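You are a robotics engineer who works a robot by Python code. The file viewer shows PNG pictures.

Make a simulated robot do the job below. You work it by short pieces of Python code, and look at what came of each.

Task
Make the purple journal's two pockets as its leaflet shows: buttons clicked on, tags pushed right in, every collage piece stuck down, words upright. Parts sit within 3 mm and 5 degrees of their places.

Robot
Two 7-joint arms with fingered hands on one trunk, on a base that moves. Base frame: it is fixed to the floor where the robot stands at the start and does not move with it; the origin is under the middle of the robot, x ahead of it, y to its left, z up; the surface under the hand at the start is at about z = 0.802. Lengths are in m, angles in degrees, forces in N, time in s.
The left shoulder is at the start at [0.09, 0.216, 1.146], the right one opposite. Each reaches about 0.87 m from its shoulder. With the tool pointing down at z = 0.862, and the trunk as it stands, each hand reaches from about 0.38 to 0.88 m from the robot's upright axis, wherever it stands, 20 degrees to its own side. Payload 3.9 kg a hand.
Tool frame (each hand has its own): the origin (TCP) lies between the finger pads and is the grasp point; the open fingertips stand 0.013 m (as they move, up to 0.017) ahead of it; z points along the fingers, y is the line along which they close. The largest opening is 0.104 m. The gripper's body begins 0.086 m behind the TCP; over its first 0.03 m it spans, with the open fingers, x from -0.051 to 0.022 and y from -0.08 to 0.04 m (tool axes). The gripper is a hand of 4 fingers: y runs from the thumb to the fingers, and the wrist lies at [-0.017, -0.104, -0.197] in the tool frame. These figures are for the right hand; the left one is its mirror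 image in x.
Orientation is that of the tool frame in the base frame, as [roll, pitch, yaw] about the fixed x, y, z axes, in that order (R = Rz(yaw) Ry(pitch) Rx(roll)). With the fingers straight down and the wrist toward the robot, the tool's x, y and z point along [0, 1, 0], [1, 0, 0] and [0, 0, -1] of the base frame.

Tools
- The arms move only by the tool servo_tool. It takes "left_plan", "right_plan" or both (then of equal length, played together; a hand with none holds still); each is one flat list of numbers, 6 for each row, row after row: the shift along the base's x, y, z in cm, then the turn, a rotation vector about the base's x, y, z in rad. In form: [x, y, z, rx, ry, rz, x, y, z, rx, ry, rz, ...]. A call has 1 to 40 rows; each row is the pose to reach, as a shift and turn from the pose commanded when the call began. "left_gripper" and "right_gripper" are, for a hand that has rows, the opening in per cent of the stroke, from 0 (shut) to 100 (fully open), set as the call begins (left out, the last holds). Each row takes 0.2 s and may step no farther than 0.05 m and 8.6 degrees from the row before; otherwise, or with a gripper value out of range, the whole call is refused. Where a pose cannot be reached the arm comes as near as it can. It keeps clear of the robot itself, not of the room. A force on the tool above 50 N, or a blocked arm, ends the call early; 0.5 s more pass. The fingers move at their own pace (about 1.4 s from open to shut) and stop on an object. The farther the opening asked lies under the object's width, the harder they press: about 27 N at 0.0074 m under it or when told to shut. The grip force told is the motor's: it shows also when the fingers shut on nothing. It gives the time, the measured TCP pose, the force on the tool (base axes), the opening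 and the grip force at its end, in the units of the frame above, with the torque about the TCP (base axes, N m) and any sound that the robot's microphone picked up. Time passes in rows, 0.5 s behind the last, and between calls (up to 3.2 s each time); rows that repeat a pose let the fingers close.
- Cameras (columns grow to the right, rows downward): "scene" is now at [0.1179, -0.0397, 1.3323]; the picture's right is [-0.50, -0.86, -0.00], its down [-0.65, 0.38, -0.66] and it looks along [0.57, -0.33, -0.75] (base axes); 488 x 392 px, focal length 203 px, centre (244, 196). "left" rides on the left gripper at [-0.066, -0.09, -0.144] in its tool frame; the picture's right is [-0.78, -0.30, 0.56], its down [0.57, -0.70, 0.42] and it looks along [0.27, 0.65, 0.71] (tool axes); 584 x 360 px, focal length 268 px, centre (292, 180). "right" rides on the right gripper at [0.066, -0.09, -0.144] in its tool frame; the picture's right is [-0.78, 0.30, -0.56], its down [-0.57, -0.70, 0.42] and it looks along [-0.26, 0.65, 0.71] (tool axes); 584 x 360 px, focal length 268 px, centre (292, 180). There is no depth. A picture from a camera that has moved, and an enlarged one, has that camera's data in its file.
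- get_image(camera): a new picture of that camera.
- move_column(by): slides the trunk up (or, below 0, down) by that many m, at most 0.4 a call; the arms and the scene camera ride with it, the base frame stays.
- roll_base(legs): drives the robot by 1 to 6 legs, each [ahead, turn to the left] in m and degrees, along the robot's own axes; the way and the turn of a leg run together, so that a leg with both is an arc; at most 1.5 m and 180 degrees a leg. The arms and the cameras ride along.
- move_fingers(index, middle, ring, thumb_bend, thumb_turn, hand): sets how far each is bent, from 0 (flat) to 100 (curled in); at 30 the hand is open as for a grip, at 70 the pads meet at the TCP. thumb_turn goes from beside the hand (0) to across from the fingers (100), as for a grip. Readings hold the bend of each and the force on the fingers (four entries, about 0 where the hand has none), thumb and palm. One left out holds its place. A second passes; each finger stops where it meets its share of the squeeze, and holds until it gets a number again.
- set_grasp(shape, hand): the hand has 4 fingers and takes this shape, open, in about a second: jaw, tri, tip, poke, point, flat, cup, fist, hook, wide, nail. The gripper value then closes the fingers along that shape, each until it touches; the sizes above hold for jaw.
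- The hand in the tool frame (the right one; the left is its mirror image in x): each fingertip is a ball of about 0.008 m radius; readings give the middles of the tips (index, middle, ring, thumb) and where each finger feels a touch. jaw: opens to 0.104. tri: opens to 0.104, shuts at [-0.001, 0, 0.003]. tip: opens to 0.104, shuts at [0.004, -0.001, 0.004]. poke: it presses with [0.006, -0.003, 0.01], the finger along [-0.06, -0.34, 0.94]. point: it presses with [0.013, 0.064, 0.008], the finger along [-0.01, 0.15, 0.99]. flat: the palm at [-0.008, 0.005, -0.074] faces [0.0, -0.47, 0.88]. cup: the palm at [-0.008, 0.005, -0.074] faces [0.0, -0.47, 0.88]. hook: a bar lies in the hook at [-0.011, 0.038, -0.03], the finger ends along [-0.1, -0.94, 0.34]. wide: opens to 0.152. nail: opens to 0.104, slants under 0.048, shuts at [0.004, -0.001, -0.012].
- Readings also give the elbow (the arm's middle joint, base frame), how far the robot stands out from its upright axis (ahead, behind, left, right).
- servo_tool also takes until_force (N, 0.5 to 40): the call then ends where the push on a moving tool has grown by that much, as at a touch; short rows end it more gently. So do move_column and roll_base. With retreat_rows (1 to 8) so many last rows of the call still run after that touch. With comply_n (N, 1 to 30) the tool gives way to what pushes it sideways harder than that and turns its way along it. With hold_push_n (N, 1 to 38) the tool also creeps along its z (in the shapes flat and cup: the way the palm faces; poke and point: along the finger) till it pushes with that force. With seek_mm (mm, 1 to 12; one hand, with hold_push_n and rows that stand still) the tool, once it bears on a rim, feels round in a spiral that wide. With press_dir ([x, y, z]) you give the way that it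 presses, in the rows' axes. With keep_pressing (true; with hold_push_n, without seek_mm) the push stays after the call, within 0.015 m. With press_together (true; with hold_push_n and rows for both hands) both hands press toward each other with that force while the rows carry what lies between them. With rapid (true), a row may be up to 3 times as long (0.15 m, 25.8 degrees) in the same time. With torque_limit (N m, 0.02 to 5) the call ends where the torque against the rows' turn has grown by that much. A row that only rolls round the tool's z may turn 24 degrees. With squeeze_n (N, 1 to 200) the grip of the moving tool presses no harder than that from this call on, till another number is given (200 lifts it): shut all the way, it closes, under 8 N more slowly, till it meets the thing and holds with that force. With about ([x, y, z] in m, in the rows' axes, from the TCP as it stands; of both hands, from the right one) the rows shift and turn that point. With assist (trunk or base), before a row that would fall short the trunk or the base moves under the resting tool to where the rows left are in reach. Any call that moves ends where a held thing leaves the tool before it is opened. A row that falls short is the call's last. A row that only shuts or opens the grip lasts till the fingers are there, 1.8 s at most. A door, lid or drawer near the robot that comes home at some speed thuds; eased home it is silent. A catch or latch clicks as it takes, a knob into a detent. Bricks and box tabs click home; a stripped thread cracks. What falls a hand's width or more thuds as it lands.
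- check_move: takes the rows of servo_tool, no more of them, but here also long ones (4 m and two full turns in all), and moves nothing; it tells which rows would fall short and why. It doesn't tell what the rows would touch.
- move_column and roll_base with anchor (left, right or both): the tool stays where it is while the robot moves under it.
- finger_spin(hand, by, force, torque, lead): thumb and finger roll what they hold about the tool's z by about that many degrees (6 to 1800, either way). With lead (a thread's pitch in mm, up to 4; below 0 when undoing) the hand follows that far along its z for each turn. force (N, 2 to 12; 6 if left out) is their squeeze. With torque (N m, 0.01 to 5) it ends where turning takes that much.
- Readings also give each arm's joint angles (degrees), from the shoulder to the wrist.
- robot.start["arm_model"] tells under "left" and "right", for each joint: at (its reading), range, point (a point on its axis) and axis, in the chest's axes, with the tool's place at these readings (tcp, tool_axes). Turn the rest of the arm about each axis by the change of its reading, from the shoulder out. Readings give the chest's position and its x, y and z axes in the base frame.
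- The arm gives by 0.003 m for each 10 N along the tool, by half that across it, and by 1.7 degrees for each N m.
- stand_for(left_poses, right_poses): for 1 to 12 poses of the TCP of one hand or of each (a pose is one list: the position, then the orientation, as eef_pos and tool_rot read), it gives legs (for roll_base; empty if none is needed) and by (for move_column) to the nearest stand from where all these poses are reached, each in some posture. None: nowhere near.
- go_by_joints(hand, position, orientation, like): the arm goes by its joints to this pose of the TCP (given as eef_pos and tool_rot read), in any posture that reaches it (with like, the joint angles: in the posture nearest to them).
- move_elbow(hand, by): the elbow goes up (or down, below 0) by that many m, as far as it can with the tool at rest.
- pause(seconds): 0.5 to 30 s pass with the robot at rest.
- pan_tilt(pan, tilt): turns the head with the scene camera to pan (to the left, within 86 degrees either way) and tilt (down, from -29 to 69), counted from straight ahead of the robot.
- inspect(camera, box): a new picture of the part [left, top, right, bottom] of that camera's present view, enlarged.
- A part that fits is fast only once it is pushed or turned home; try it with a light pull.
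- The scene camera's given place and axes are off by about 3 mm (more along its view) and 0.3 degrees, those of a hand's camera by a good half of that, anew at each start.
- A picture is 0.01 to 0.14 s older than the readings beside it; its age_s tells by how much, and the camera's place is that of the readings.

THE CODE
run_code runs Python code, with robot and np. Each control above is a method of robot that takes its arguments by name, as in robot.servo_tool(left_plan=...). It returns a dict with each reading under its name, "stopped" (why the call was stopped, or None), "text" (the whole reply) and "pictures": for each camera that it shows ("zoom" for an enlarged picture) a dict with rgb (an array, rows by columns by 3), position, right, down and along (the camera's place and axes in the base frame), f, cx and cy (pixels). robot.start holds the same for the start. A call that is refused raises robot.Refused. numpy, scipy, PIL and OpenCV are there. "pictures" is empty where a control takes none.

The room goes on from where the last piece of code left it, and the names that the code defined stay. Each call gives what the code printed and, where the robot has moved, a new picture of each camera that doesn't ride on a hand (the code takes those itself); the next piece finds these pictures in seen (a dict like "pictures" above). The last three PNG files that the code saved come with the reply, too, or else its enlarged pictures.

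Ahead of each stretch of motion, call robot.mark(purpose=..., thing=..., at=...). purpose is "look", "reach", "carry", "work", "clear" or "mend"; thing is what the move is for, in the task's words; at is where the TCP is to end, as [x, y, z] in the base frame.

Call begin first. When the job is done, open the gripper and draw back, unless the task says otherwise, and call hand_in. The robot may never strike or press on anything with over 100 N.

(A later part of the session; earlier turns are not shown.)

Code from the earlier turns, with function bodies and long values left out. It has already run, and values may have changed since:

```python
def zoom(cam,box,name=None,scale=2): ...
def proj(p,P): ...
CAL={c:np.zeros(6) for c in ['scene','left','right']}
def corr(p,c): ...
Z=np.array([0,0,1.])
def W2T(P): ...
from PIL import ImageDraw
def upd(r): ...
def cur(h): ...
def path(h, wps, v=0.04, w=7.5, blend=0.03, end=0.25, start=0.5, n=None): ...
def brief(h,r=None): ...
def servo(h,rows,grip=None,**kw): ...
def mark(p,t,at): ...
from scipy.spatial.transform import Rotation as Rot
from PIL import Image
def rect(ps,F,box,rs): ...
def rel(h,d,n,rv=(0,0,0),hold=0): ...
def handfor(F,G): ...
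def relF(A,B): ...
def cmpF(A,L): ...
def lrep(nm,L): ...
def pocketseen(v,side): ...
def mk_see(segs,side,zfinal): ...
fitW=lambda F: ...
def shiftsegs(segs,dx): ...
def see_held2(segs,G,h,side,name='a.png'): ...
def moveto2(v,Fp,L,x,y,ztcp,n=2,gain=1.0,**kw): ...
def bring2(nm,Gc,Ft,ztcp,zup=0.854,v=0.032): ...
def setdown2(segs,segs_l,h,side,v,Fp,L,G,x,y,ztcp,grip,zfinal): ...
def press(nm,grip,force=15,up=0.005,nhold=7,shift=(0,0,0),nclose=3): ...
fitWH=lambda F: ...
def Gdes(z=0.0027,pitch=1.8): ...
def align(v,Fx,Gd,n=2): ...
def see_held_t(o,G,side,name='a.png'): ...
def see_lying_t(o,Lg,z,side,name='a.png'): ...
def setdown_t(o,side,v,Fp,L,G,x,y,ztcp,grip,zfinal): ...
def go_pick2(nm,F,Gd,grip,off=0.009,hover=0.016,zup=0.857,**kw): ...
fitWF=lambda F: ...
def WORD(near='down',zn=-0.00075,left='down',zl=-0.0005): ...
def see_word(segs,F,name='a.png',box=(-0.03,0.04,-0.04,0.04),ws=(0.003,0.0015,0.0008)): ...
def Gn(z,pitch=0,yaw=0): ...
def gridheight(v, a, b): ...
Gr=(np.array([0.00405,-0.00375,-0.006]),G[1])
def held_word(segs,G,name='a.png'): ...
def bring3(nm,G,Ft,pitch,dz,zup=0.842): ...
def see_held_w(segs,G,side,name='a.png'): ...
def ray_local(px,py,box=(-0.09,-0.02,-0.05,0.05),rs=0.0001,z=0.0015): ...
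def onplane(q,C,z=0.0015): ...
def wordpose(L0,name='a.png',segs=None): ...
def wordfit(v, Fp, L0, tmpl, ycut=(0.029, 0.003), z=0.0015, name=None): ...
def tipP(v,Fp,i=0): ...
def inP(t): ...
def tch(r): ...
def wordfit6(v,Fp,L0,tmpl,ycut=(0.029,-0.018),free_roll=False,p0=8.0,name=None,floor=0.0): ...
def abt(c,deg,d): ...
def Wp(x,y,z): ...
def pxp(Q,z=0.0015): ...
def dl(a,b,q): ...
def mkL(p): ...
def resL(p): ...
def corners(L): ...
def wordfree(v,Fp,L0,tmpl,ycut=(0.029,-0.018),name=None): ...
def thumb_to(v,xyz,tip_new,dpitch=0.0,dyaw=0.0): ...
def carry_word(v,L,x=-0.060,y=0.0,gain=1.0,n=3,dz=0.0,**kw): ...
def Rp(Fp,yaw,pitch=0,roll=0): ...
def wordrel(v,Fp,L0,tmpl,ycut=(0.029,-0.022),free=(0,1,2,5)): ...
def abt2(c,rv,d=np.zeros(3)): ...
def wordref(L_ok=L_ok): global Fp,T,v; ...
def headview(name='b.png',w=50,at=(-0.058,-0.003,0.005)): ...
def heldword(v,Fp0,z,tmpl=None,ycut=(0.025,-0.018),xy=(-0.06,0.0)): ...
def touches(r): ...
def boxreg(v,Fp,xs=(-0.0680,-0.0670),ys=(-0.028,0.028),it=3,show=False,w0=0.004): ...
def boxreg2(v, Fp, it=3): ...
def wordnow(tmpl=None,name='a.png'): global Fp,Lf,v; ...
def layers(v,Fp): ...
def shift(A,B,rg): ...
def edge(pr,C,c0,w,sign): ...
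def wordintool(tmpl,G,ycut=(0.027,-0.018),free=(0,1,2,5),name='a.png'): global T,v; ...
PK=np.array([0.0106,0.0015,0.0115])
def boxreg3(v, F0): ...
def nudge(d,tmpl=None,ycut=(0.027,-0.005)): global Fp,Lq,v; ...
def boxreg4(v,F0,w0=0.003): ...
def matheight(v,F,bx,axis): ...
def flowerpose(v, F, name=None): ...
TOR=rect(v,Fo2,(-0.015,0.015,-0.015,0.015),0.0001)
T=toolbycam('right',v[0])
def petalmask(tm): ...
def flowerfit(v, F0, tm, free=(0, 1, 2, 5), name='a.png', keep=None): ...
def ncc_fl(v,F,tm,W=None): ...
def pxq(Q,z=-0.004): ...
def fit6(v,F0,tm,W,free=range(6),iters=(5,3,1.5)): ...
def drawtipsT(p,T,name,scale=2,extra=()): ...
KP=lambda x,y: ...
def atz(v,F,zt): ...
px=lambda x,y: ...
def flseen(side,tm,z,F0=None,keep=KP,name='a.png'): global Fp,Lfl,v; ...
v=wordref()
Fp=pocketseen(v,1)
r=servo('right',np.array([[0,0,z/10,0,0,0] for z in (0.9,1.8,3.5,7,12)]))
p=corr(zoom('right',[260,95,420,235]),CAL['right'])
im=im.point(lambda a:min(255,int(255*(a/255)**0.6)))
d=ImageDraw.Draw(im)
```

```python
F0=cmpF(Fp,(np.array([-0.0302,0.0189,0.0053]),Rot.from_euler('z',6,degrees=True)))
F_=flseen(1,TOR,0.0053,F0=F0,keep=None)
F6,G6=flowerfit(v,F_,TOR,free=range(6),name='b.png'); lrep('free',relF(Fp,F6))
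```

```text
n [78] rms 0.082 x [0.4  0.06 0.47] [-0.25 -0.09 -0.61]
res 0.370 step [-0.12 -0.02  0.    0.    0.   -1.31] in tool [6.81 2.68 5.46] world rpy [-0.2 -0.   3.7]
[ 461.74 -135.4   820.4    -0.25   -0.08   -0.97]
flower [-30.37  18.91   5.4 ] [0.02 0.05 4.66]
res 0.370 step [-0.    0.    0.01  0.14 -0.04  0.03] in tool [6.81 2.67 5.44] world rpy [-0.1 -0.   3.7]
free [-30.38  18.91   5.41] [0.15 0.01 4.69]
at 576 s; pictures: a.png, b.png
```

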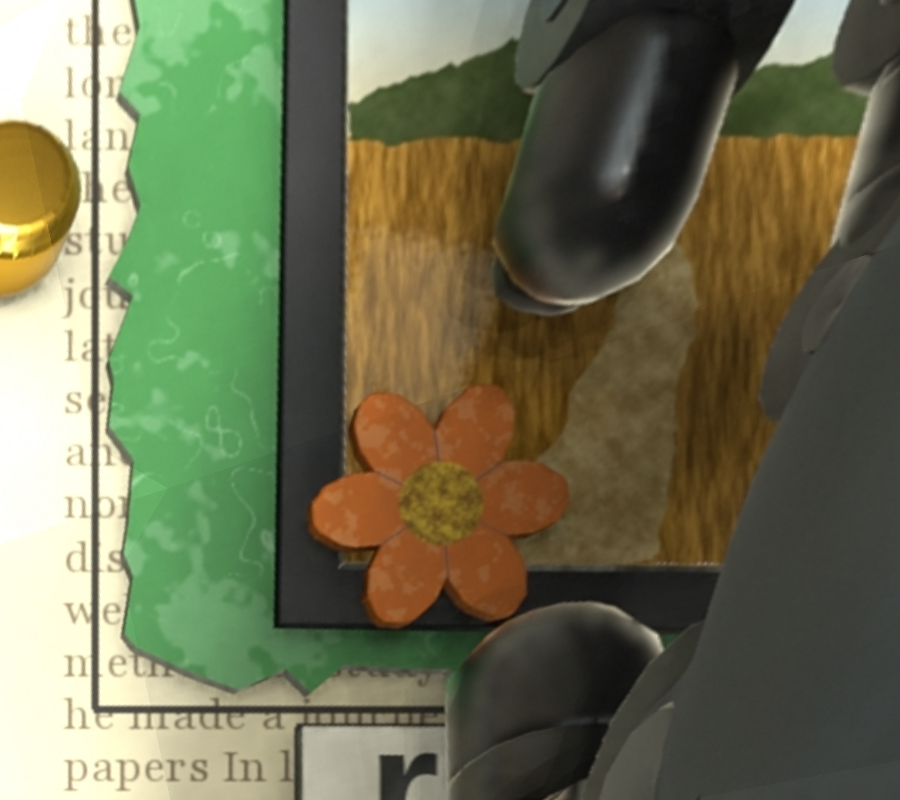

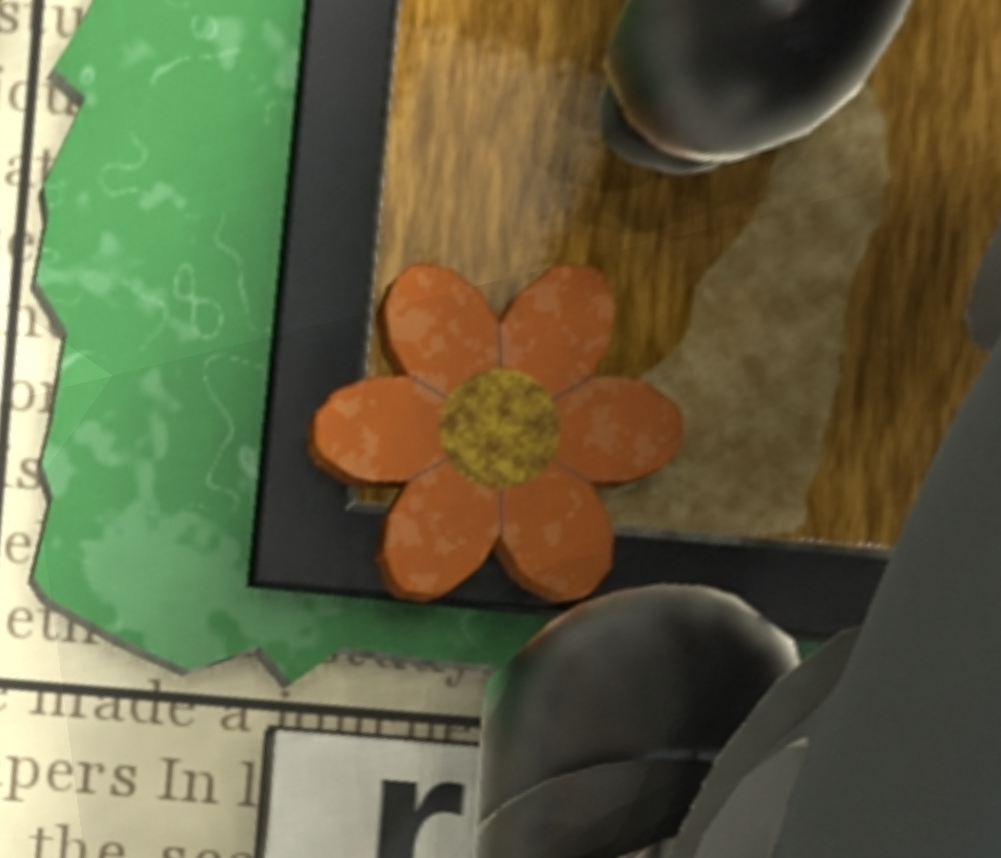

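```python
Gp=(np.array([0.005,-0.0018,-0.0053]),Gr[1]); H=handfor(F_,Gp); d=H[0]-T[0]; rv=(H[1]*T[1].inv()).as_rotvec(); rv[:2]=0; print(np.round(W2T(d)*1000,1),np.degrees(rv))
mark('mend','orange flower',H[0])
rows=np.array([np.r_[d[:2]*100*a,d[2]*100*k,rv*a] for a,k in ((0.55,0.2),(1,0.55),(1,0.85),(1,1.0))])
r=servo('right',rows); tch(r)
F_=flseen(1,TOR,0.0053,F0=F_)
```

```text
[  5.4   0.5 -10.7] [0.         0.         6.23378342]
right t 577.4 abz [ 432.4 -120.1  820.8] tilt [-0.1  0.3] yaw -10.7 F [ 0.2 -0.1 -0.4] gap 0.0288 grip 0.1 ff [0.0, 0.0, 0.1, 0.0, 0.0, 0.0] stopped None
   tips [[9.2, 21.9, -12.4], [-10.6, -3.1, -45.6], [-30.2, -6.8, -54.0], [0.6, -23.3, -12.9]] bend [71.0, 93.0, 95.0, 50.0, 100.0] q [66, 20, -82, 107, 31, -99, 109] elbow [ 0.31 -0.47  1.02]
   | right joints allow a turn about the tool's z of: [70.0, -260.0]
[]
  n [72] rms 0.071 x [-0.07  0.32 -0.72] [-0.09 -0.04 -0.72]
res 0.460 step [-0.94  0.97  0.    0.    0.   -0.16] in tool [ 6.01 -3.31 -5.9 ] world rpy [-0.2 -0.   3.5]
[ 461.27 -135.14  819.21   -0.09   -0.03   -1.08]
flower [-30.95  19.5    6.51] [-0.14  0.01  4.6 ]
at 577 s; pictures: scene, a.png
```

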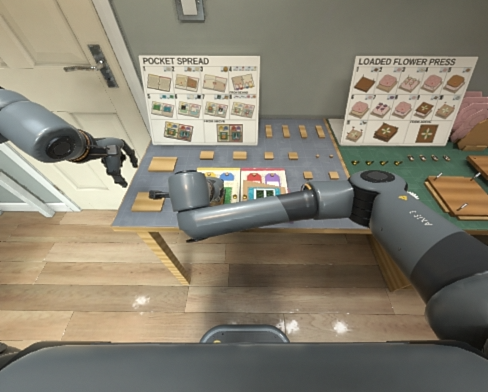

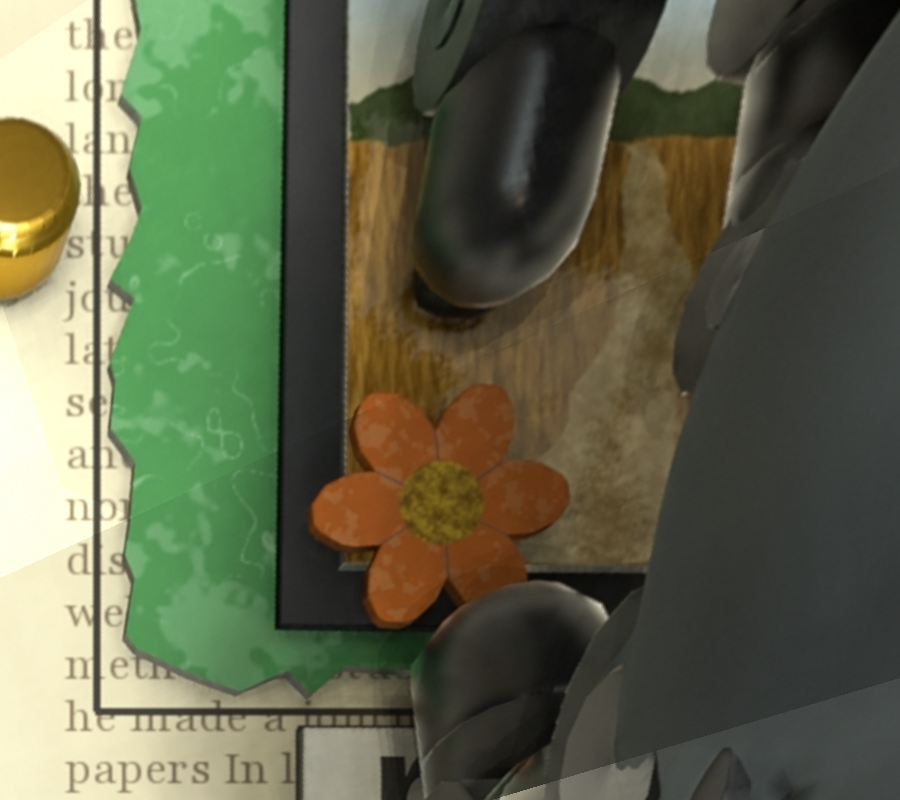

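```python
def flseen(side,tm,L0=None,z=0.0053,keep=KP,name='a.png',free=(0,1,5)):
    global v,Fp,Lfl,Gfl
    v=wordref(); Fp=pocketseen(v,side)
    L0=(np.array([-0.0252,0.018*side,z]),Rot.identity()) if L0 is None else (np.r_[L0[0][:2],z],Rot.from_euler('z',L0[1].as_euler('xyz')[2]))
    F,Gfl=flowerfit(v,cmpF(Fp,L0),tm,free=free,name=None,keep=keep); Lfl=relF(Fp,F); lrep('flower',Lfl)
    Image.fromarray(rect(v,(Fp[0]+0.0053*Z,Fp[1]),(-0.06,0.02,-0.045+0.018*side,0.045+0.018*side),0.0001)).save(name); return F
Lo=(np.array([-0.0304,0.0189,0.0053]),Rot.from_euler('z',4.7,degrees=True))
d=T[1].apply([0.0004,-0.0006,0]); d[2]=-0.0007
r=servo('right',rel('right',d,1,hold=1)); tch(r)
F_=flseen(1,TOR,Lo,name='b.png')
if -0.0061<Gfl[0][2]<-0.0048:
    r=servo('right',np.zeros((2,6)),grip=0,squeeze_n=4); tch(r)
    F_=flseen(1,TOR,Lo)
```

```text
right t 577.9 abz [ 432.5 -121.1  820.7] tilt [-0.1  0.3] yaw -10.7 F [-0.6  0.1 -0.4] gap 0.0288 grip 0.0 ff [0.0, 0.1, 0.0, 0.0, 0.1, 0.1] stopped None
   tips [[9.2, 21.9, -12.4], [-10.6, -3.1, -45.6], [-30.2, -6.8, -54.0], [0.6, -23.3, -12.9]] bend [71.0, 93.0, 95.0, 50.0, 100.0] q [66, 20, -82, 107, 31, -99, 110] elbow [ 0.31 -0.47  1.02]
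   | right joints allow a turn about the tool's z of: [70.0, -260.0]
[]
  n [74] rms 0.075 x [ 1.41 -0.1  -1.08] [-0.04  0.   -0.73]
res 0.442 step [ 0.1  -0.03  0.    0.    0.    0.12] in tool [ 5.63 -1.65 -4.95] world rpy [-0.   0.   3.7]
flower [-30.29  18.88   5.3 ] [0.   0.   4.82]
right t 579.4 abz [ 432.5 -120.9  820.6] tilt [-0.   0.3] yaw -10.7 F [-0.1 -0.6 -0.4] gap 0.0173 grip 4.4 ff [3.4, 0.0, 0.0, 0.0, 3.4, 0.0] stopped None
   tips [[8.2, 13.8, -12.2], [-11.3, -3.0, -52.0], [-29.3, -6.7, -59.5], [-0.3, -19.1, -12.8]] bend [73.0, 97.0, 99.0, 50.0, 100.0] q [66, 20, -82, 107, 31, -99, 110] elbow [ 0.31 -0.47  1.02]
   | right joints allow a turn about the tool's z of: [70.0, -260.0]
['right_mean force: [0.2, 0.18, 0.32]', 'right_touch: [[0.0057, 0.0095, -0.0048], -, -, [0.0019, -0.0136, -0.0038]]']
  n [69] rms 0.071 x [ 0.87 -0.05 -1.18] [-0.03  0.01 -0.25]
res 0.681 step [-0.12  0.39  0.    0.    0.    6.94] in tool [ 5.42 -2.63 -4.98] world rpy [-0.  0. 11.]
flower [-30.55  19.28   5.3 ] [ 0.    0.   11.64]
at 579 s; pictures: scene, b.png, a.png
```

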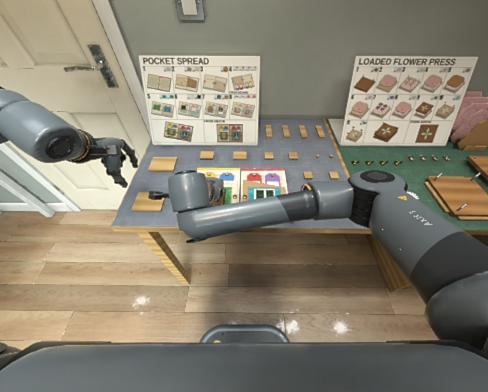

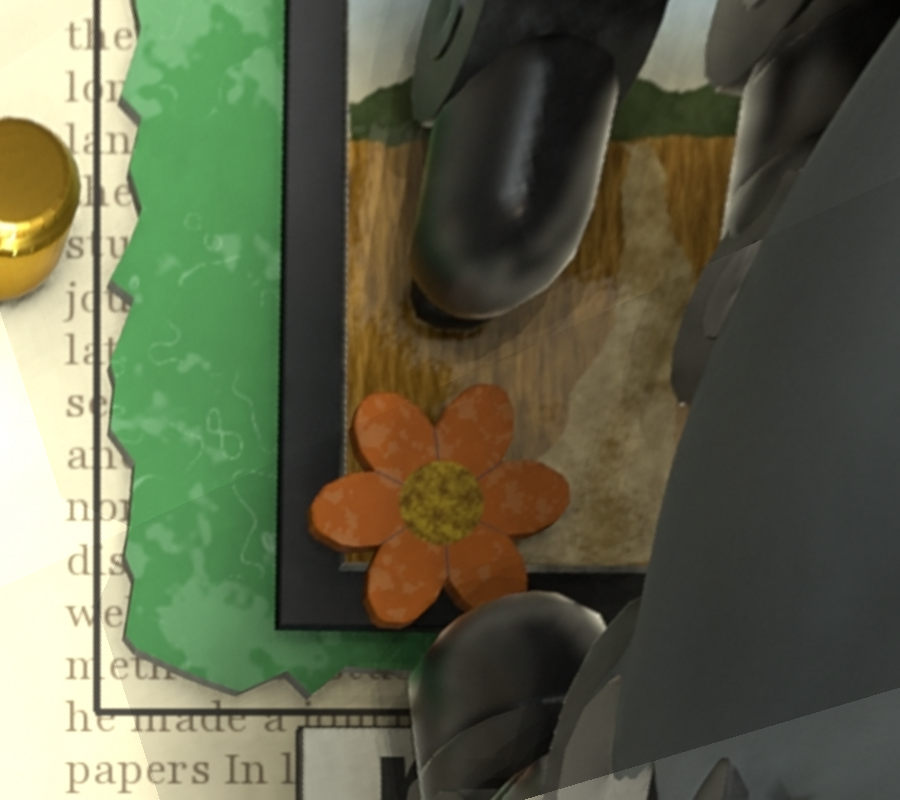

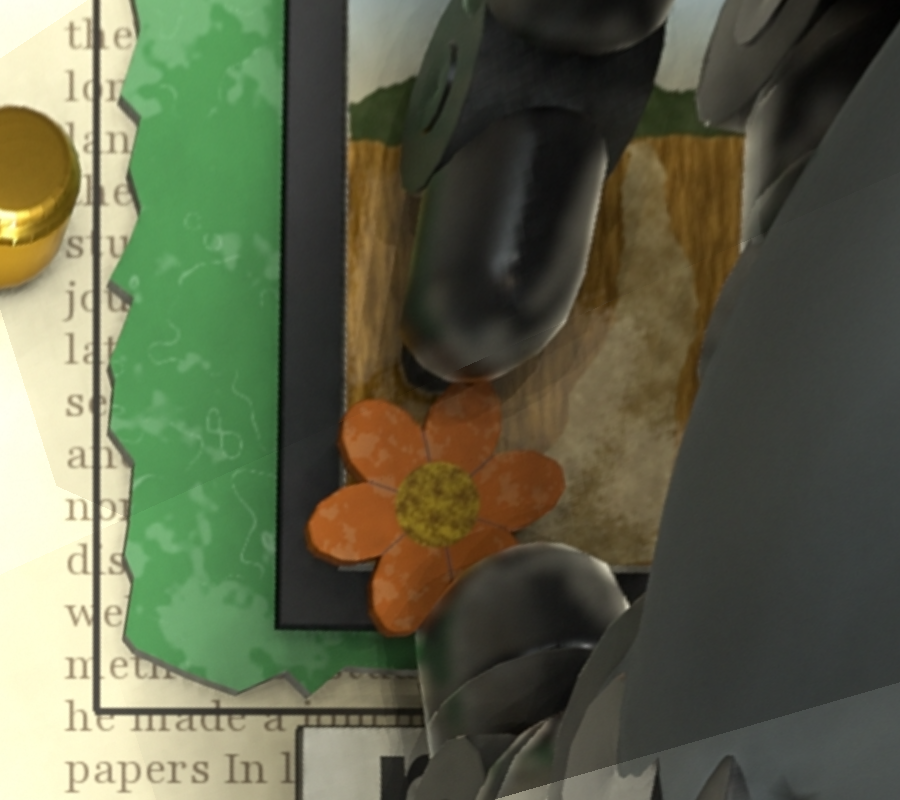

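```python
def fl_to(side,z,gain=1.0,x=-0.0252,y=0.018):
    # shift and turn that bring the held flower over its spot
    Fc=cmpF(Fp,Lfl); rv=-Lfl[1].as_euler('xyz')[2]*gain*Z; Cn=Wp(x,y*side,z)
    return Cn+Rot.from_rotvec(rv).apply(T[0]-Fc[0])-T[0],rv
def flheld(side,tm,zt=-0.0051,G0=None,name='a.png',free=(0,1,5)):
    global v,Fp,Lfl,Gfl
    G0=Gfl if G0 is None else G0
    v=wordref(); F,Gfl=flowerfit(v,cmpF(T,(np.r_[G0[0][:2],zt],G0[1])),tm,free=free,name=None,keep=KP); Fp=pocketseen(v,side); Lfl=relF(Fp,F); lrep('flower',Lfl)
    Image.fromarray(rect(v,(Fp[0]+0.0053*Z,Fp[1]),(-0.06,0.02,-0.045+0.018*side,0.045+0.018*side),0.0001)).save(name); return F
d,rv=fl_to(1,0.0053); mark('mend','orange flower',cur('right')[0]+d); print(np.round(W2T(d)*1000,1),np.degrees(rv))
rows=np.array([np.r_[d[:2]*100*a,z,rv*a] for a,z in ((0,0.25),(0,1.0),(0.2,2.4),(0.45,3.7),(0.7,4.3),(0.9,3.9),(1,2.6),(1,1.3),(1,0.6))])
r=servo('right',rows); tch(r)
F_=flheld(1,TOR)
```

```text
[ 4.1 -1.5 -0. ] [ -0.          -0.         -11.63918085]
right t 581.6 abz [ 436.6 -121.6  826.3] tilt [ 0.  -0.1] yaw -22.2 F [ 0.5  0.2 -0.1] gap 0.0171 grip 3.8 ff [3.2, 0.0, 0.0, 0.0, 3.2, 0.1] stopped None
   tips [[8.2, 13.8, -12.2], [-11.0, -3.2, -54.1], [-30.2, -5.8, -61.2], [-0.3, -19.1, -12.8]] bend [73.0, 98.0, 100.0, 50.0, 100.0] q [66, 16, -79, 103, 33, -107, 117] elbow [ 0.31 -0.45  1.01]
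   | right joints allow a turn about the tool's z of: [60.0, -270.0]
['right_touch: [[0.0049, 0.0086, -0.0052], -, -, [0.0025, -0.0137, -0.0047]]']
res 0.701 step [-0.09  0.07  0.    0.    0.   -0.16] in tool [ 5.45 -2.74 -5.1 ] world rpy [-0.4 -0.  -0.4]
  n [82] rms 0.079 x [-0.46 -0.45  0.49] [-0.11 -0.13 -0.12]
flower [-24.9  18.6  11.5] [-0.24  0.07  0.06]
at 582 s; pictures: scene, a.png
```

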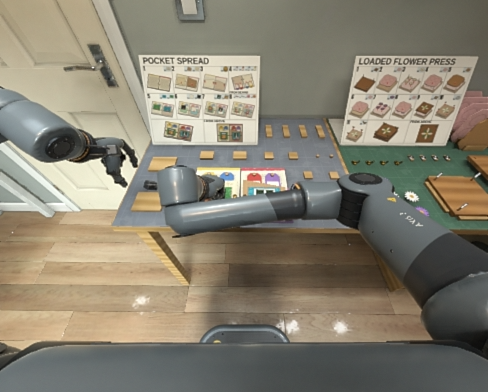

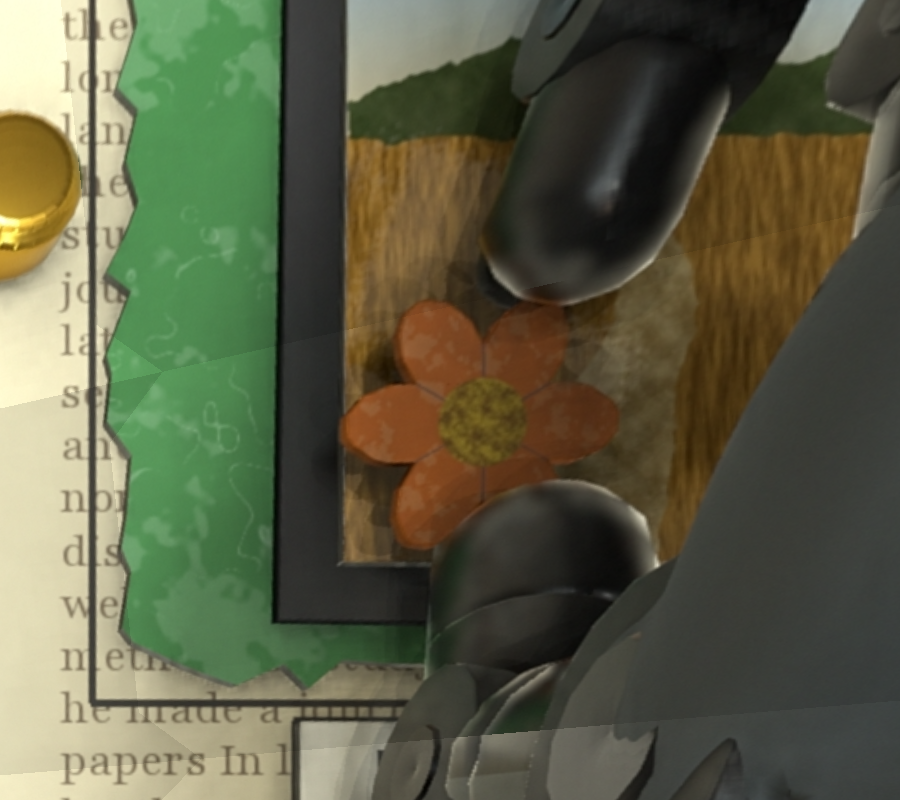

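```python
d,rv=fl_to(1,0.0058,x=-0.0250); print(np.round(W2T(d)*1000,1))
r=servo('right',np.array([np.r_[d[:2]*100*a,d[2]*100*k,0,0,0] for a,k in ((1,0.45),(1,0.85),(1,1))])); tch(r)
F_=flheld(1,TOR,name='b.png')
if np.linalg.norm(Lfl[0][:2]-[-0.0252,0.018])<0.0012 and Lfl[0][2]<0.0068:
    mark('clear','orange flower',cur('right')[0])
    r=servo('right',np.zeros((1,6)),grip=28); tch(r)
    F_=flseen(1,TOR)
```

```text
[-0.1 -0.6 -5.7]
right t 582.4 abz [ 435.  -121.4  821.4] tilt [-0. -0.] yaw -22.1 F [0.1 0.2 0.3] gap 0.0168 grip 3.9 ff [4.4, 0.0, 0.0, 0.0, 4.3, 0.0] stopped None
   tips [[7.7, 15.1, -11.4], [-11.0, -3.2, -54.1], [-30.2, -5.8, -61.2], [1.6, -19.0, -13.4]] bend [73.0, 98.0, 100.0, 50.0, 100.0] q [66, 16, -80, 102, 33, -106, 117] elbow [ 0.31 -0.45  1.01]
   | right joints allow a turn about the tool's z of: [60.0, -270.0]
['right_touch: [[0.0095, 0.0097, -0.0043], -, -, [0.0026, -0.0143, -0.005]]']
res 0.570 step [ 0.91  0.32  0.    0.    0.   -1.36] in tool [ 6.09 -2.01 -5.1 ] world rpy [-0.3  0.  -1.8]
  n [78] rms 0.08 x [-0.9  -0.15  0.75] [-0.1  0.  -0.2]
flower [-25.05  18.46   5.65] [-0.22  0.03 -1.25]
right t 583.6 abz [ 435.  -121.6  821.4] tilt [-0. -0.] yaw -22.1 F [ 0.3 -0.1  0. ] gap 0.0284 grip 0.1 ff [0.0, 0.0, 0.0, 0.0, 0.0, 0.0] stopped None
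   tips [[8.9, 21.4, -11.3], [-10.9, -3.0, -46.1], [-29.9, -7.1, -54.1], [1.3, -22.8, -12.8]] bend [71.0, 93.0, 95.0, 50.0, 100.0] q [66, 16, -80, 102, 33, -106, 117] elbow [ 0.31 -0.45  1.01]
   | right joints allow a turn about the tool's z of: [60.0, -270.0]
['right_mean force: [-0.12, 0.24, 0.06]']
  n [79] rms 0.089 x [-0.76 -0.33  0.51] [-0.11 -0.13 -0.15]
res 0.477 step [-0.02 -0.09  0.    0.    0.   -0.8 ] in tool [ 5.64 -1.95 -4.38] world rpy [-0.1 -0.1 -1.3]
flower [-25.22  17.91   5.3 ] [ 0.   0.  -0.8]
at 584 s; pictures: scene, b.png, a.png
```

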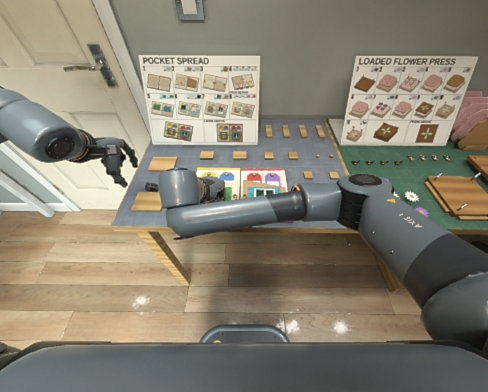

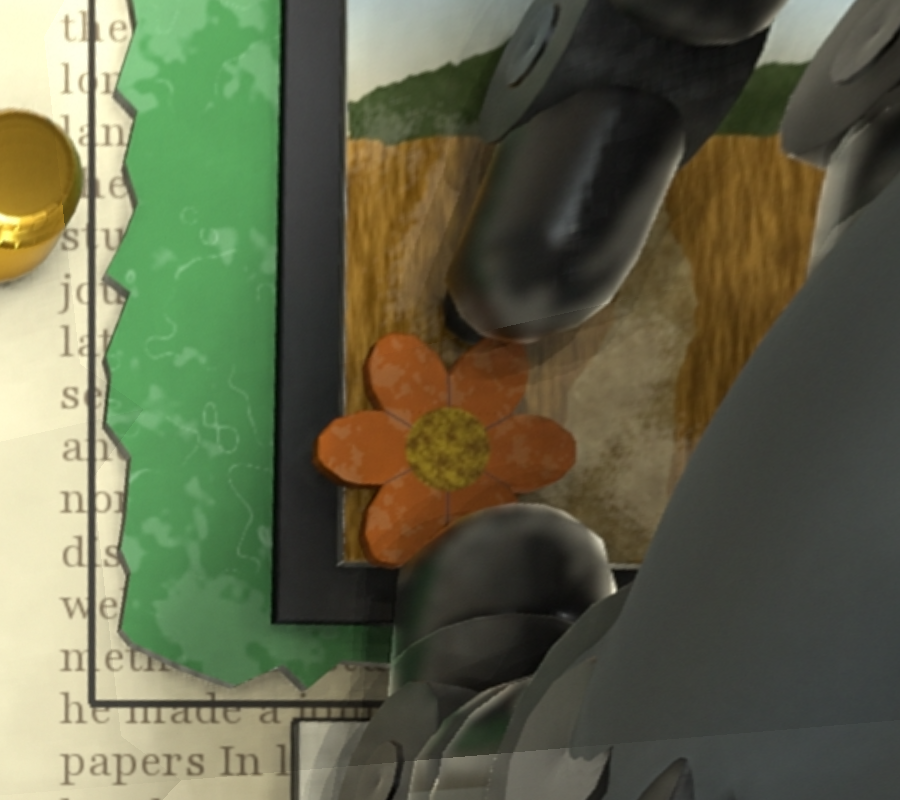

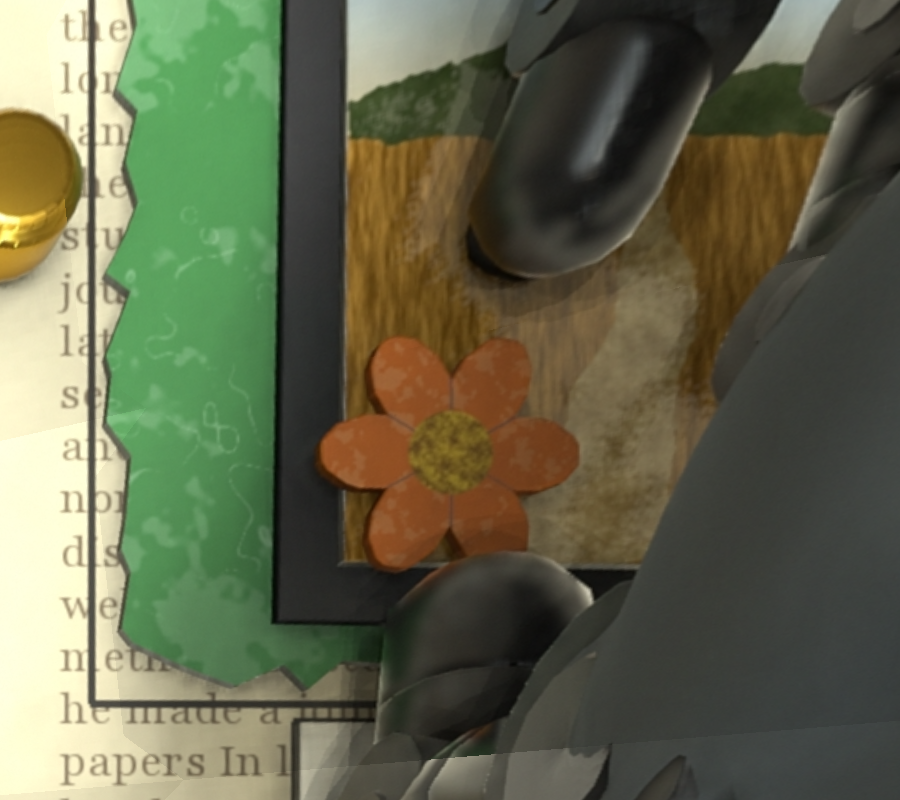

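```python
def press_flower(side,tm,nm,yaw=10,force=18,n=11):
    global F_
    Fc=cmpF(Fp,Lfl); Rn=Rp(Fp,yaw); rv=(Rn*T[1].inv()).as_rotvec(); rv[:2]=0; Rn=Rot.from_rotvec(rv)*T[1]
    Pp=Fc[0]-Rn.apply(PK); d=Pp+0.017*Z-T[0]; mark('work',nm,Pp); P,R=cur('right')
    servo('right',path('right',[(P+0.012*Z,None),(P+d,Rot.from_rotvec(rv)*R)],v=0.03,blend=0.008,start=0.3,end=0.3))
    r=upd(robot.set_grasp(shape='poke',hand='right')); brief('right',r)
    F_=flseen(side,tm,Lfl,keep=lambda x,y:y>0.001,name='b.png'); n_=inP(PK); print('nail',np.round(n_*1000,1))
    if np.linalg.norm(Lfl[0][:2]-[-0.0252,0.018*side])>0.002: return None
    d=Fp[1].apply(Lfl[0]-n_)+T[1].apply([0.0008,0,0])+0.002*Z
    servo('right',np.array([np.r_[d[:2]*100*min(1,k*1.5),d[2]*100*k,0,0,0] for k in (0.35,0.75,1.0)]),squeeze_n=200)
    r=servo('right',np.zeros((n,6)),hold_push_n=force,press_dir=[0,0,-1]); tch(r)
    F_=flseen(side,tm,Lfl,keep=lambda x,y:y>0.002); touches(r); print('nail',np.round(inP(PK)*1000,1)); return r
r=press_flower(1,TOR,'orange flower')
```

```text
right t 585.2 abz [ 435.3 -126.6  853.9] tilt [ 0.2 -0. ] yaw 9.6 F [-0.5 -0.2 -1.2] gap 0.0284 grip 0.0 ff [0.0, 0.0, 0.1, 0.0, 0.1, 0.0] stopped None
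   tips [[8.9, 21.4, -11.3], [-10.9, -3.0, -46.1], [-29.2, -7.9, -53.3], [1.3, -22.8, -12.8]] bend [71.0, 93.0, 95.0, 50.0, 100.0] q [69, 30, -80, 115, 34, -87, 92] elbow [ 0.32 -0.51  1.05]
   | right joints allow a turn about the tool's z of: [90.0, -230.0]
right t 586.8 abz [ 435.1 -126.6  853.8] tilt [ 0.2 -0. ] yaw 9.4 F [0.1 0.1 0.1] gap 0.0001 grip 0.0 ff [0.1, 0.0, 0.1, 0.0, 0.1, 0.0] stopped None
   tips [[6.7, -0.7, 2.7], [-11.1, -2.9, -44.7], [-30.8, -6.9, -50.9], [16.8, 1.2, -34.5]] bend [72.0, 92.0, 93.0, 100.0, 86.0] q [69, 30, -80, 115, 34, -87, 92] elbow [ 0.32 -0.51  1.04]
  n [119] rms 0.078 x [-0.81  1.93  0.72] [-0.04  0.04 -0.12]
res 0.673 step [-0.03  0.24  0.    0.    0.    0.19] in tool [10.43  2.42 28.45] world rpy [-0.   0.  -1.1]
flower [-25.25  18.15   5.3 ] [ 0.    0.   -0.61]
nail [-26.1  18.1  22.3]
right t 587.8 abz [ 435.9 -127.   837.6] tilt [ 0.3 -0. ] yaw 9.4 F [ 0.4 -0.1 -0.1] gap 0.0001 grip 0.0 ff [0.0, 0.0, 0.1, 0.0, 0.1, 0.0] stopped None
   tips [[6.6, 0.0, 3.0], [-10.2, -4.3, -46.2], [-29.3, -6.9, -53.5], [7.1, -4.6, -39.1]] bend [71.0, 93.0, 95.0, 100.0, 100.0] q [68, 29, -81, 114, 32, -85, 92] elbow [ 0.31 -0.51  1.04]
   | right joints allow a turn about the tool's z of: [90.0, -240.0]
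right t 590.1 abz [ 438.  -124.8  835.7] tilt [-0.4  0.6] yaw 9.4 F [ 1.2 -0.  17.5] gap 0.0001 grip 0.0 ff [17.7, 0.0, 0.0, 0.1, 0.1, 0.1] stopped None
   tips [[6.3, -0.7, 3.1], [-10.2, -4.3, -46.2], [-29.3, -6.9, -53.5], [7.1, -4.6, -39.1]] bend [72.0, 93.0, 95.0, 100.0, 100.0] q [67, 29, -82, 114, 30, -84, 93] elbow [ 0.31 -0.51  1.04]
   | right joints allow a turn about the tool's z of: [90.0, -240.0]
['right_mean force: [1.2, -1.13, 15.48]', 'right_touch: [[0.0106, 0.0007, 0.0105], -, -, -]']
  n [113] rms 0.082 x [-1.01  1.39 -0.45] [-0.04  0.08 -0.21]
res 0.396 step [-0.32  0.09  0.    0.    0.   -0.03] in tool [10.06 -0.56 10.77] world rpy [-0.   0.1 -1.2]
flower [-25.58  18.24   5.3 ] [ 0.    0.   -0.65]
touch [-24.4  19.    5.6]
nail [-23.6  19.1   4.6]
at 590 s; pictures: scene, b.png, a.png
```

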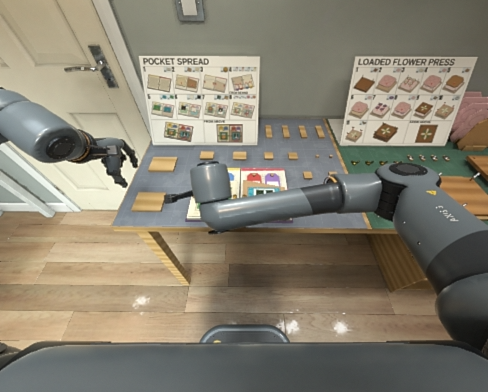

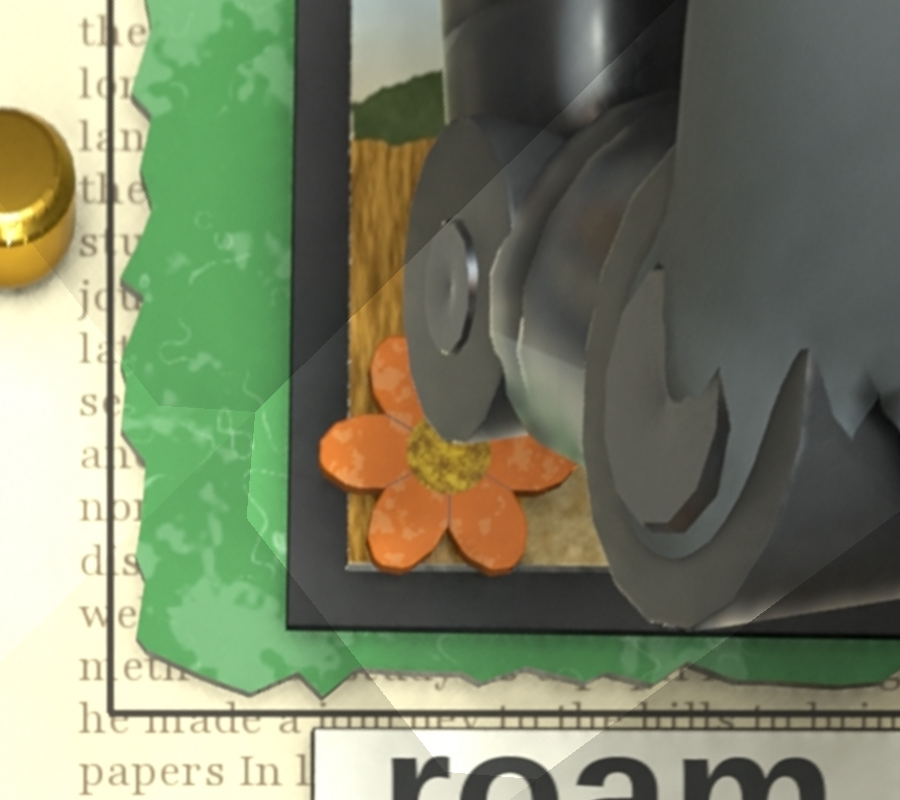

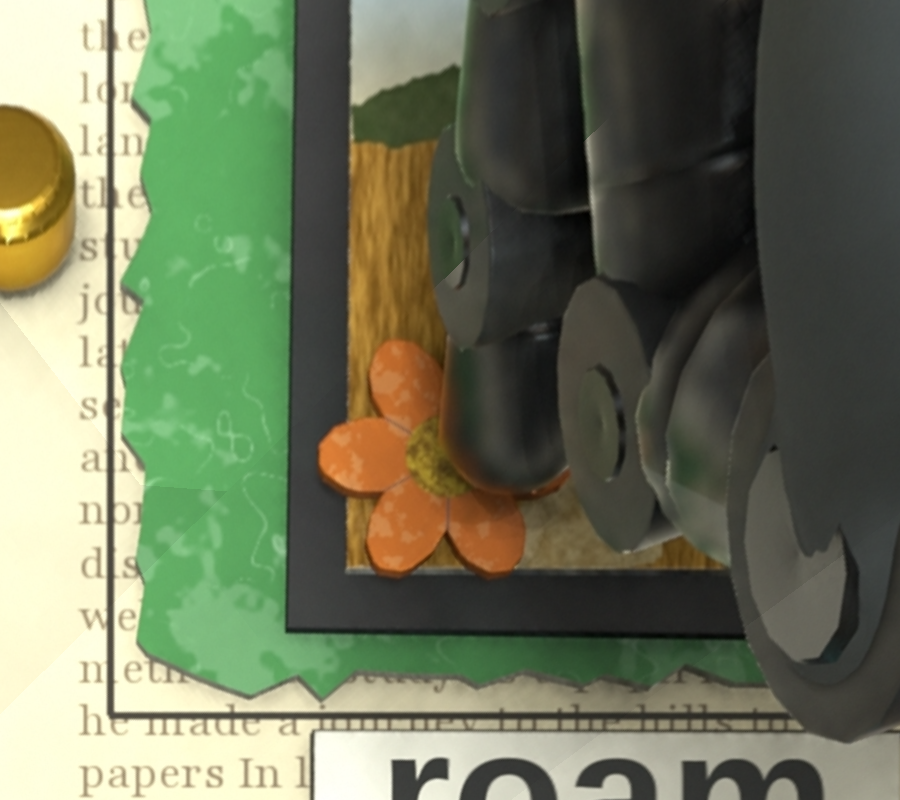

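```python
Lo=(np.array([-0.0252,0.018,0.0053]),Rot.identity())
d=Fp[1].apply([-0.0043,-0.0165,0])
r=servo('right',np.array([np.r_[d[:2]*100*a,z,0,0,0] for a,z in ((0,0.7),(0,1.3),(0.4,1.45),(0.85,1.35),(1,1.15))])); tch(r)
F_=flseen(1,TOR,Lo,keep=None); print('nail',np.round(inP(PK)*1000,1))
```

```text
right t 591.4 abz [ 432.7 -142.5  836.7] tilt [0.1 0.2] yaw 9.4 F [-0.1  0.2  0.2] gap 0.0001 grip 0.0 ff [0.0, 0.0, 0.0, 0.1, 0.0, 0.0] stopped None
   tips [[7.4, 1.0, 2.2], [-10.2, -4.3, -46.2], [-29.3, -6.9, -53.5], [6.8, -3.3, -39.6]] bend [71.0, 93.0, 95.0, 100.0, 100.0] q [66, 32, -81, 117, 31, -86, 92] elbow [ 0.3  -0.53  1.04]
   | right joints allow a turn about the tool's z of: [90.0, -250.0]
[]
  n [109] rms 0.09 x [ 0.9   0.91 -0.46] [-0.21 -0.05 -0.07]
res 0.345 step [-0.    0.09  0.    0.    0.   -0.64] in tool [26.03  8.43 11.66] world rpy [-0.2 -0.  -1.1]
flower [-25.2   18.09   5.3 ] [ 0.    0.   -0.64]
nail [-29.3   1.7   5.4]
at 591 s; pictures: scene, a.png
```

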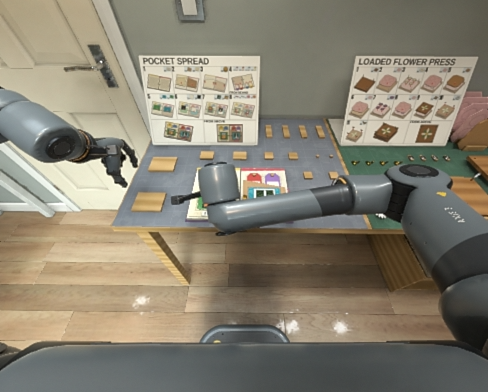

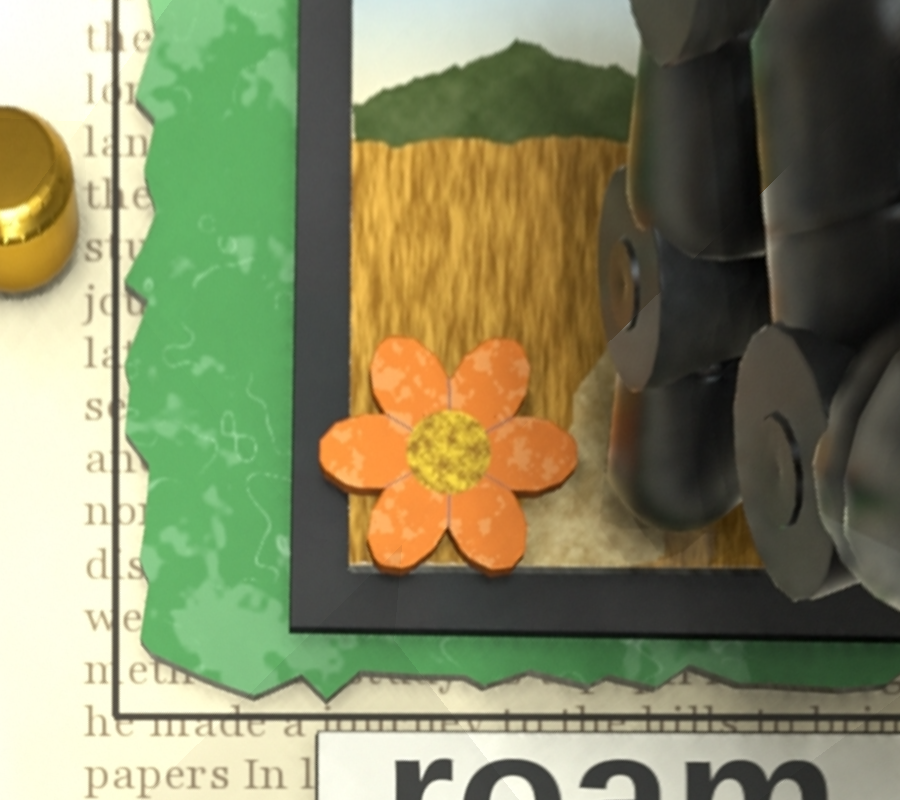

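```python
u=Fp[1].apply([0.24,0.97,0])
r=servo('right',np.array([np.r_[u[:2]*a/10,-z/10,0,0,0] for a,z in ((0.5,1.3),(1.6,1.9),(3.2,1.9),(3.9,1.9))])); tch(r)
F_=flseen(1,TOR,Lo,keep=lambda x,y:y>-0.006); touches(r); n_=inP(PK); print('nail',np.round(n_*1000,1),'dist',np.linalg.norm((n_-Lfl[0])[:2])*1000)
```

```text
right t 592.4 abz [ 433.3 -139.1  834.6] tilt [0.1 0.2] yaw 9.4 F [-0.  -1.2  1.8] gap 0.0001 grip 0.1 ff [2.1, 0.0, 0.0, 0.0, 0.1, 0.0] stopped None
   tips [[6.0, -0.6, 3.0], [-10.2, -4.3, -46.2], [-29.3, -6.9, -53.5], [6.8, -3.3, -39.6]] bend [71.0, 93.0, 95.0, 100.0, 100.0] q [66, 32, -81, 116, 30, -85, 92] elbow [ 0.31 -0.52  1.04]
   | right joints allow a turn about the tool's z of: [90.0, -240.0]
['right_touch: [[0.0108, 0.0017, 0.0107], -, -, -]']
  n [108] rms 0.088 x [ 0.95  1.9  -0.53] [-0.13  0.02 -0.12]
res 0.333 step [-0.06  0.14  0.    0.    0.   -0.75] in tool [23.32  7.06 10.08] world rpy [-0.1  0.  -1.2]
flower [-25.26  18.14   5.3 ] [ 0.    0.   -0.75]
touch [-28.4   4.9   4.6]
nail [-28.5   4.6   3.8] dist 13.87552239121495
at 592 s; pictures: scene, a.png
```

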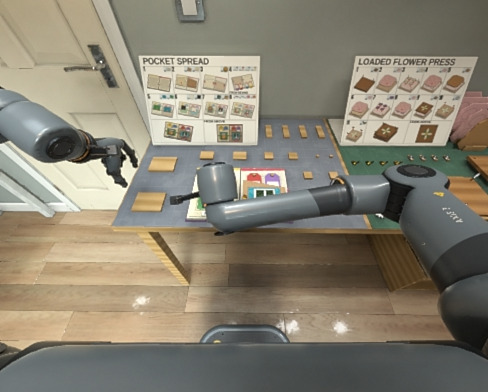

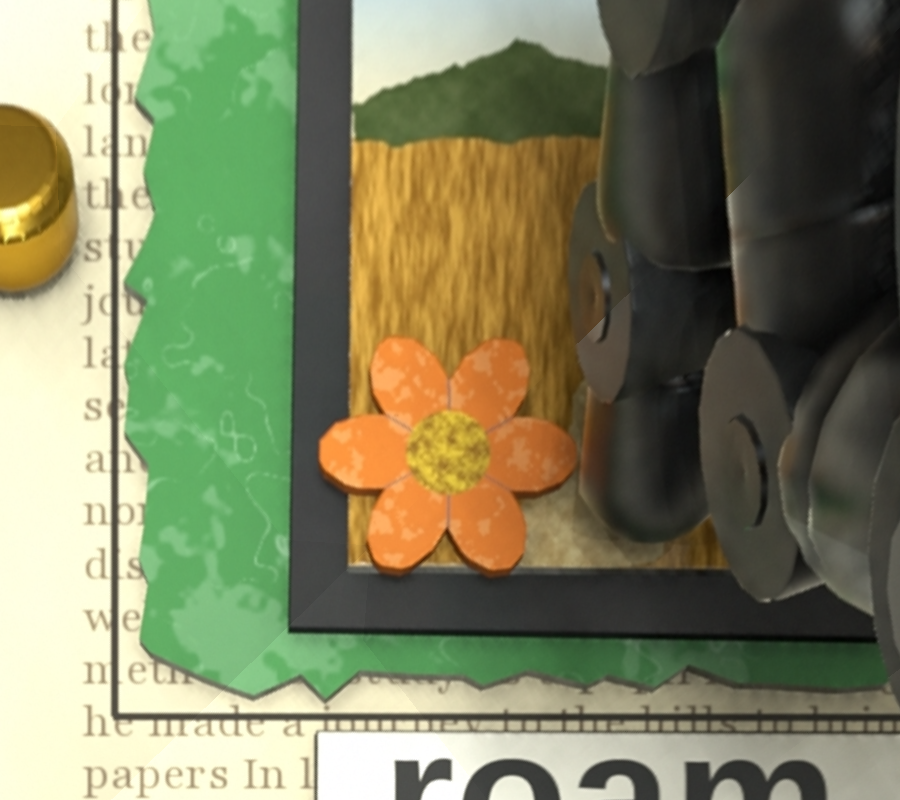

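```python
def tryside(side,tm,Lo,a,z=0.0,keep=lambda x,y:y>-0.006):
    global F_
    r=servo('right',np.array([np.r_[u[:2]*a*k/10,z/10,0,0,0] for k in (0.6,1,1,1)])); tch(r)
    F_=flseen(side,tm,Lo,keep=keep); touches(r); n_=inP(PK); print('nail',np.round(n_*1000,1),'dist',np.linalg.norm((n_-Lfl[0])[:2])*1000); return r
r=tryside(1,TOR,Lo,2.3,0.4)
```

```text
right t 593.3 abz [ 434.5 -137.3  835.8] tilt [0.2 0.1] yaw 9.4 F [ 0.3 -2.   1.1] gap 0.0001 grip 0.0 ff [3.0, 0.1, 0.1, 0.0, 0.1, 0.0] stopped None
   tips [[6.0, -0.6, 3.0], [-10.2, -4.3, -46.2], [-29.3, -6.9, -53.5], [6.8, -3.3, -39.6]] bend [71.0, 93.0, 95.0, 100.0, 100.0] q [66, 31, -81, 116, 31, -86, 92] elbow [ 0.31 -0.52  1.04]
   | right joints allow a turn about the tool's z of: [90.0, -240.0]
['right_mean force: [-0.46, -1.83, 1.83]', 'right_touch: [[0.0108, 0.0019, 0.0095], -, -, -]']
  n [107] rms 0.088 x [0.47 1.06 0.48] [-0.27  0.05 -0.09]
res 0.331 step [ 0.01  0.21  0.    0.    0.   -0.86] in tool [21.22  6.37 10.16] world rpy [-0.3  0.  -1.3]
flower [-25.19  18.21   5.3 ] [-0.    0.   -0.86]
touch [-27.8   7.2   5.9]
nail [-28.2   6.9   3.9] dist 11.680197849369412
at 593 s; pictures: scene, a.png
```

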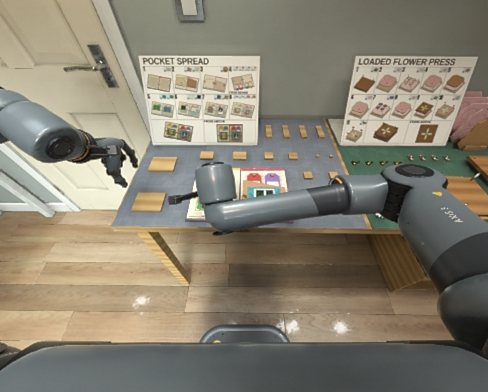

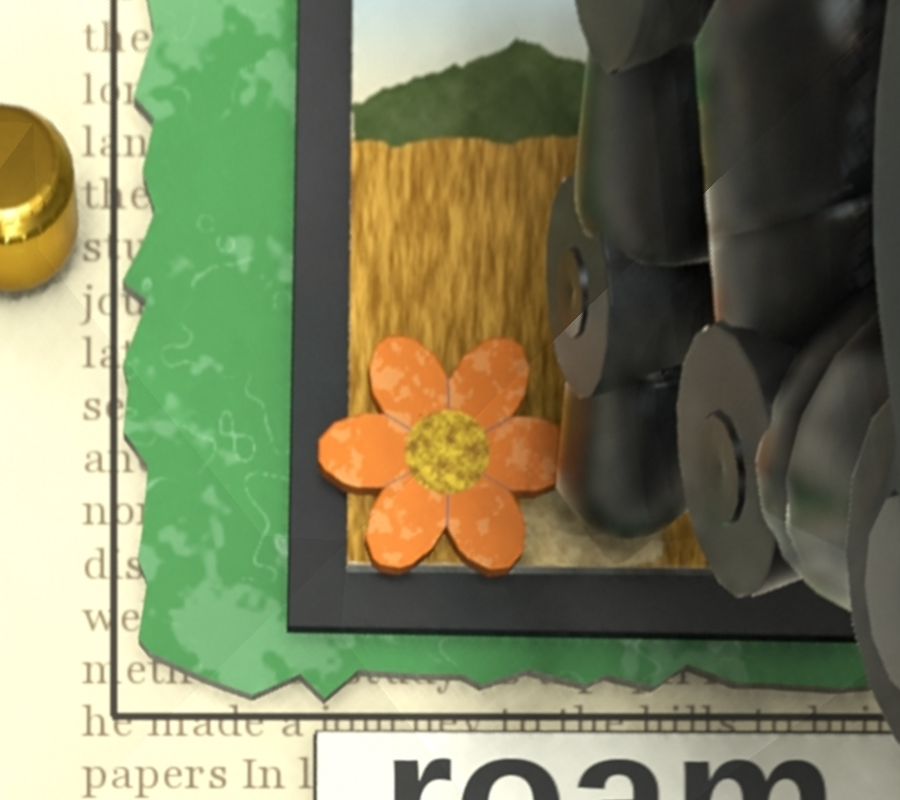

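```python
r=servo('right',np.array([[0,0,0.085,0,0,0]]*5)); tch(r)
F_=flseen(1,TOR,Lo,keep=lambda x,y:y>-0.006); touches(r); n_=inP(PK); print('nail',np.round(n_*1000,1),'dist',np.linalg.norm((n_-Lfl[0])[:2])*1000)
```

```text
right t 594.8 abz [ 434.1 -137.1  836.1] tilt [0.3 0.1] yaw 9.7 F [ 0.  -1.6  0.7] gap 0.0001 grip 0.1 ff [1.5, 0.0, 0.0, 0.0, 0.0, 0.0] stopped None
   tips [[6.7, -0.3, 1.8], [-10.2, -4.3, -46.2], [-29.3, -6.9, -53.5], [6.8, -3.3, -39.6]] bend [72.0, 93.0, 95.0, 100.0, 100.0] q [66, 31, -81, 116, 31, -85, 92] elbow [ 0.31 -0.52  1.04]
   | right joints allow a turn about the tool's z of: [90.0, -240.0]
['right_mean force: [-0.58, -1.96, 0.62]', 'right_touch: [[0.011, 0.002, 0.0097], -, -, -]']
  n [105] rms 0.087 x [0.61 1.12 0.39] [-0.25  0.08 -0.17]
res 0.377 step [ 0.04  0.18  0.    0.    0.   -0.81] in tool [20.88  6.99 10.51] world rpy [-0.2  0.1 -1.4]
flower [-25.16  18.18   5.3 ] [ 0.    0.   -0.81]
touch [-28.3   7.6   6.1]
nail [-28.8   7.1   4.3] dist 11.654111097136683
at 595 s; pictures: scene, a.png
```

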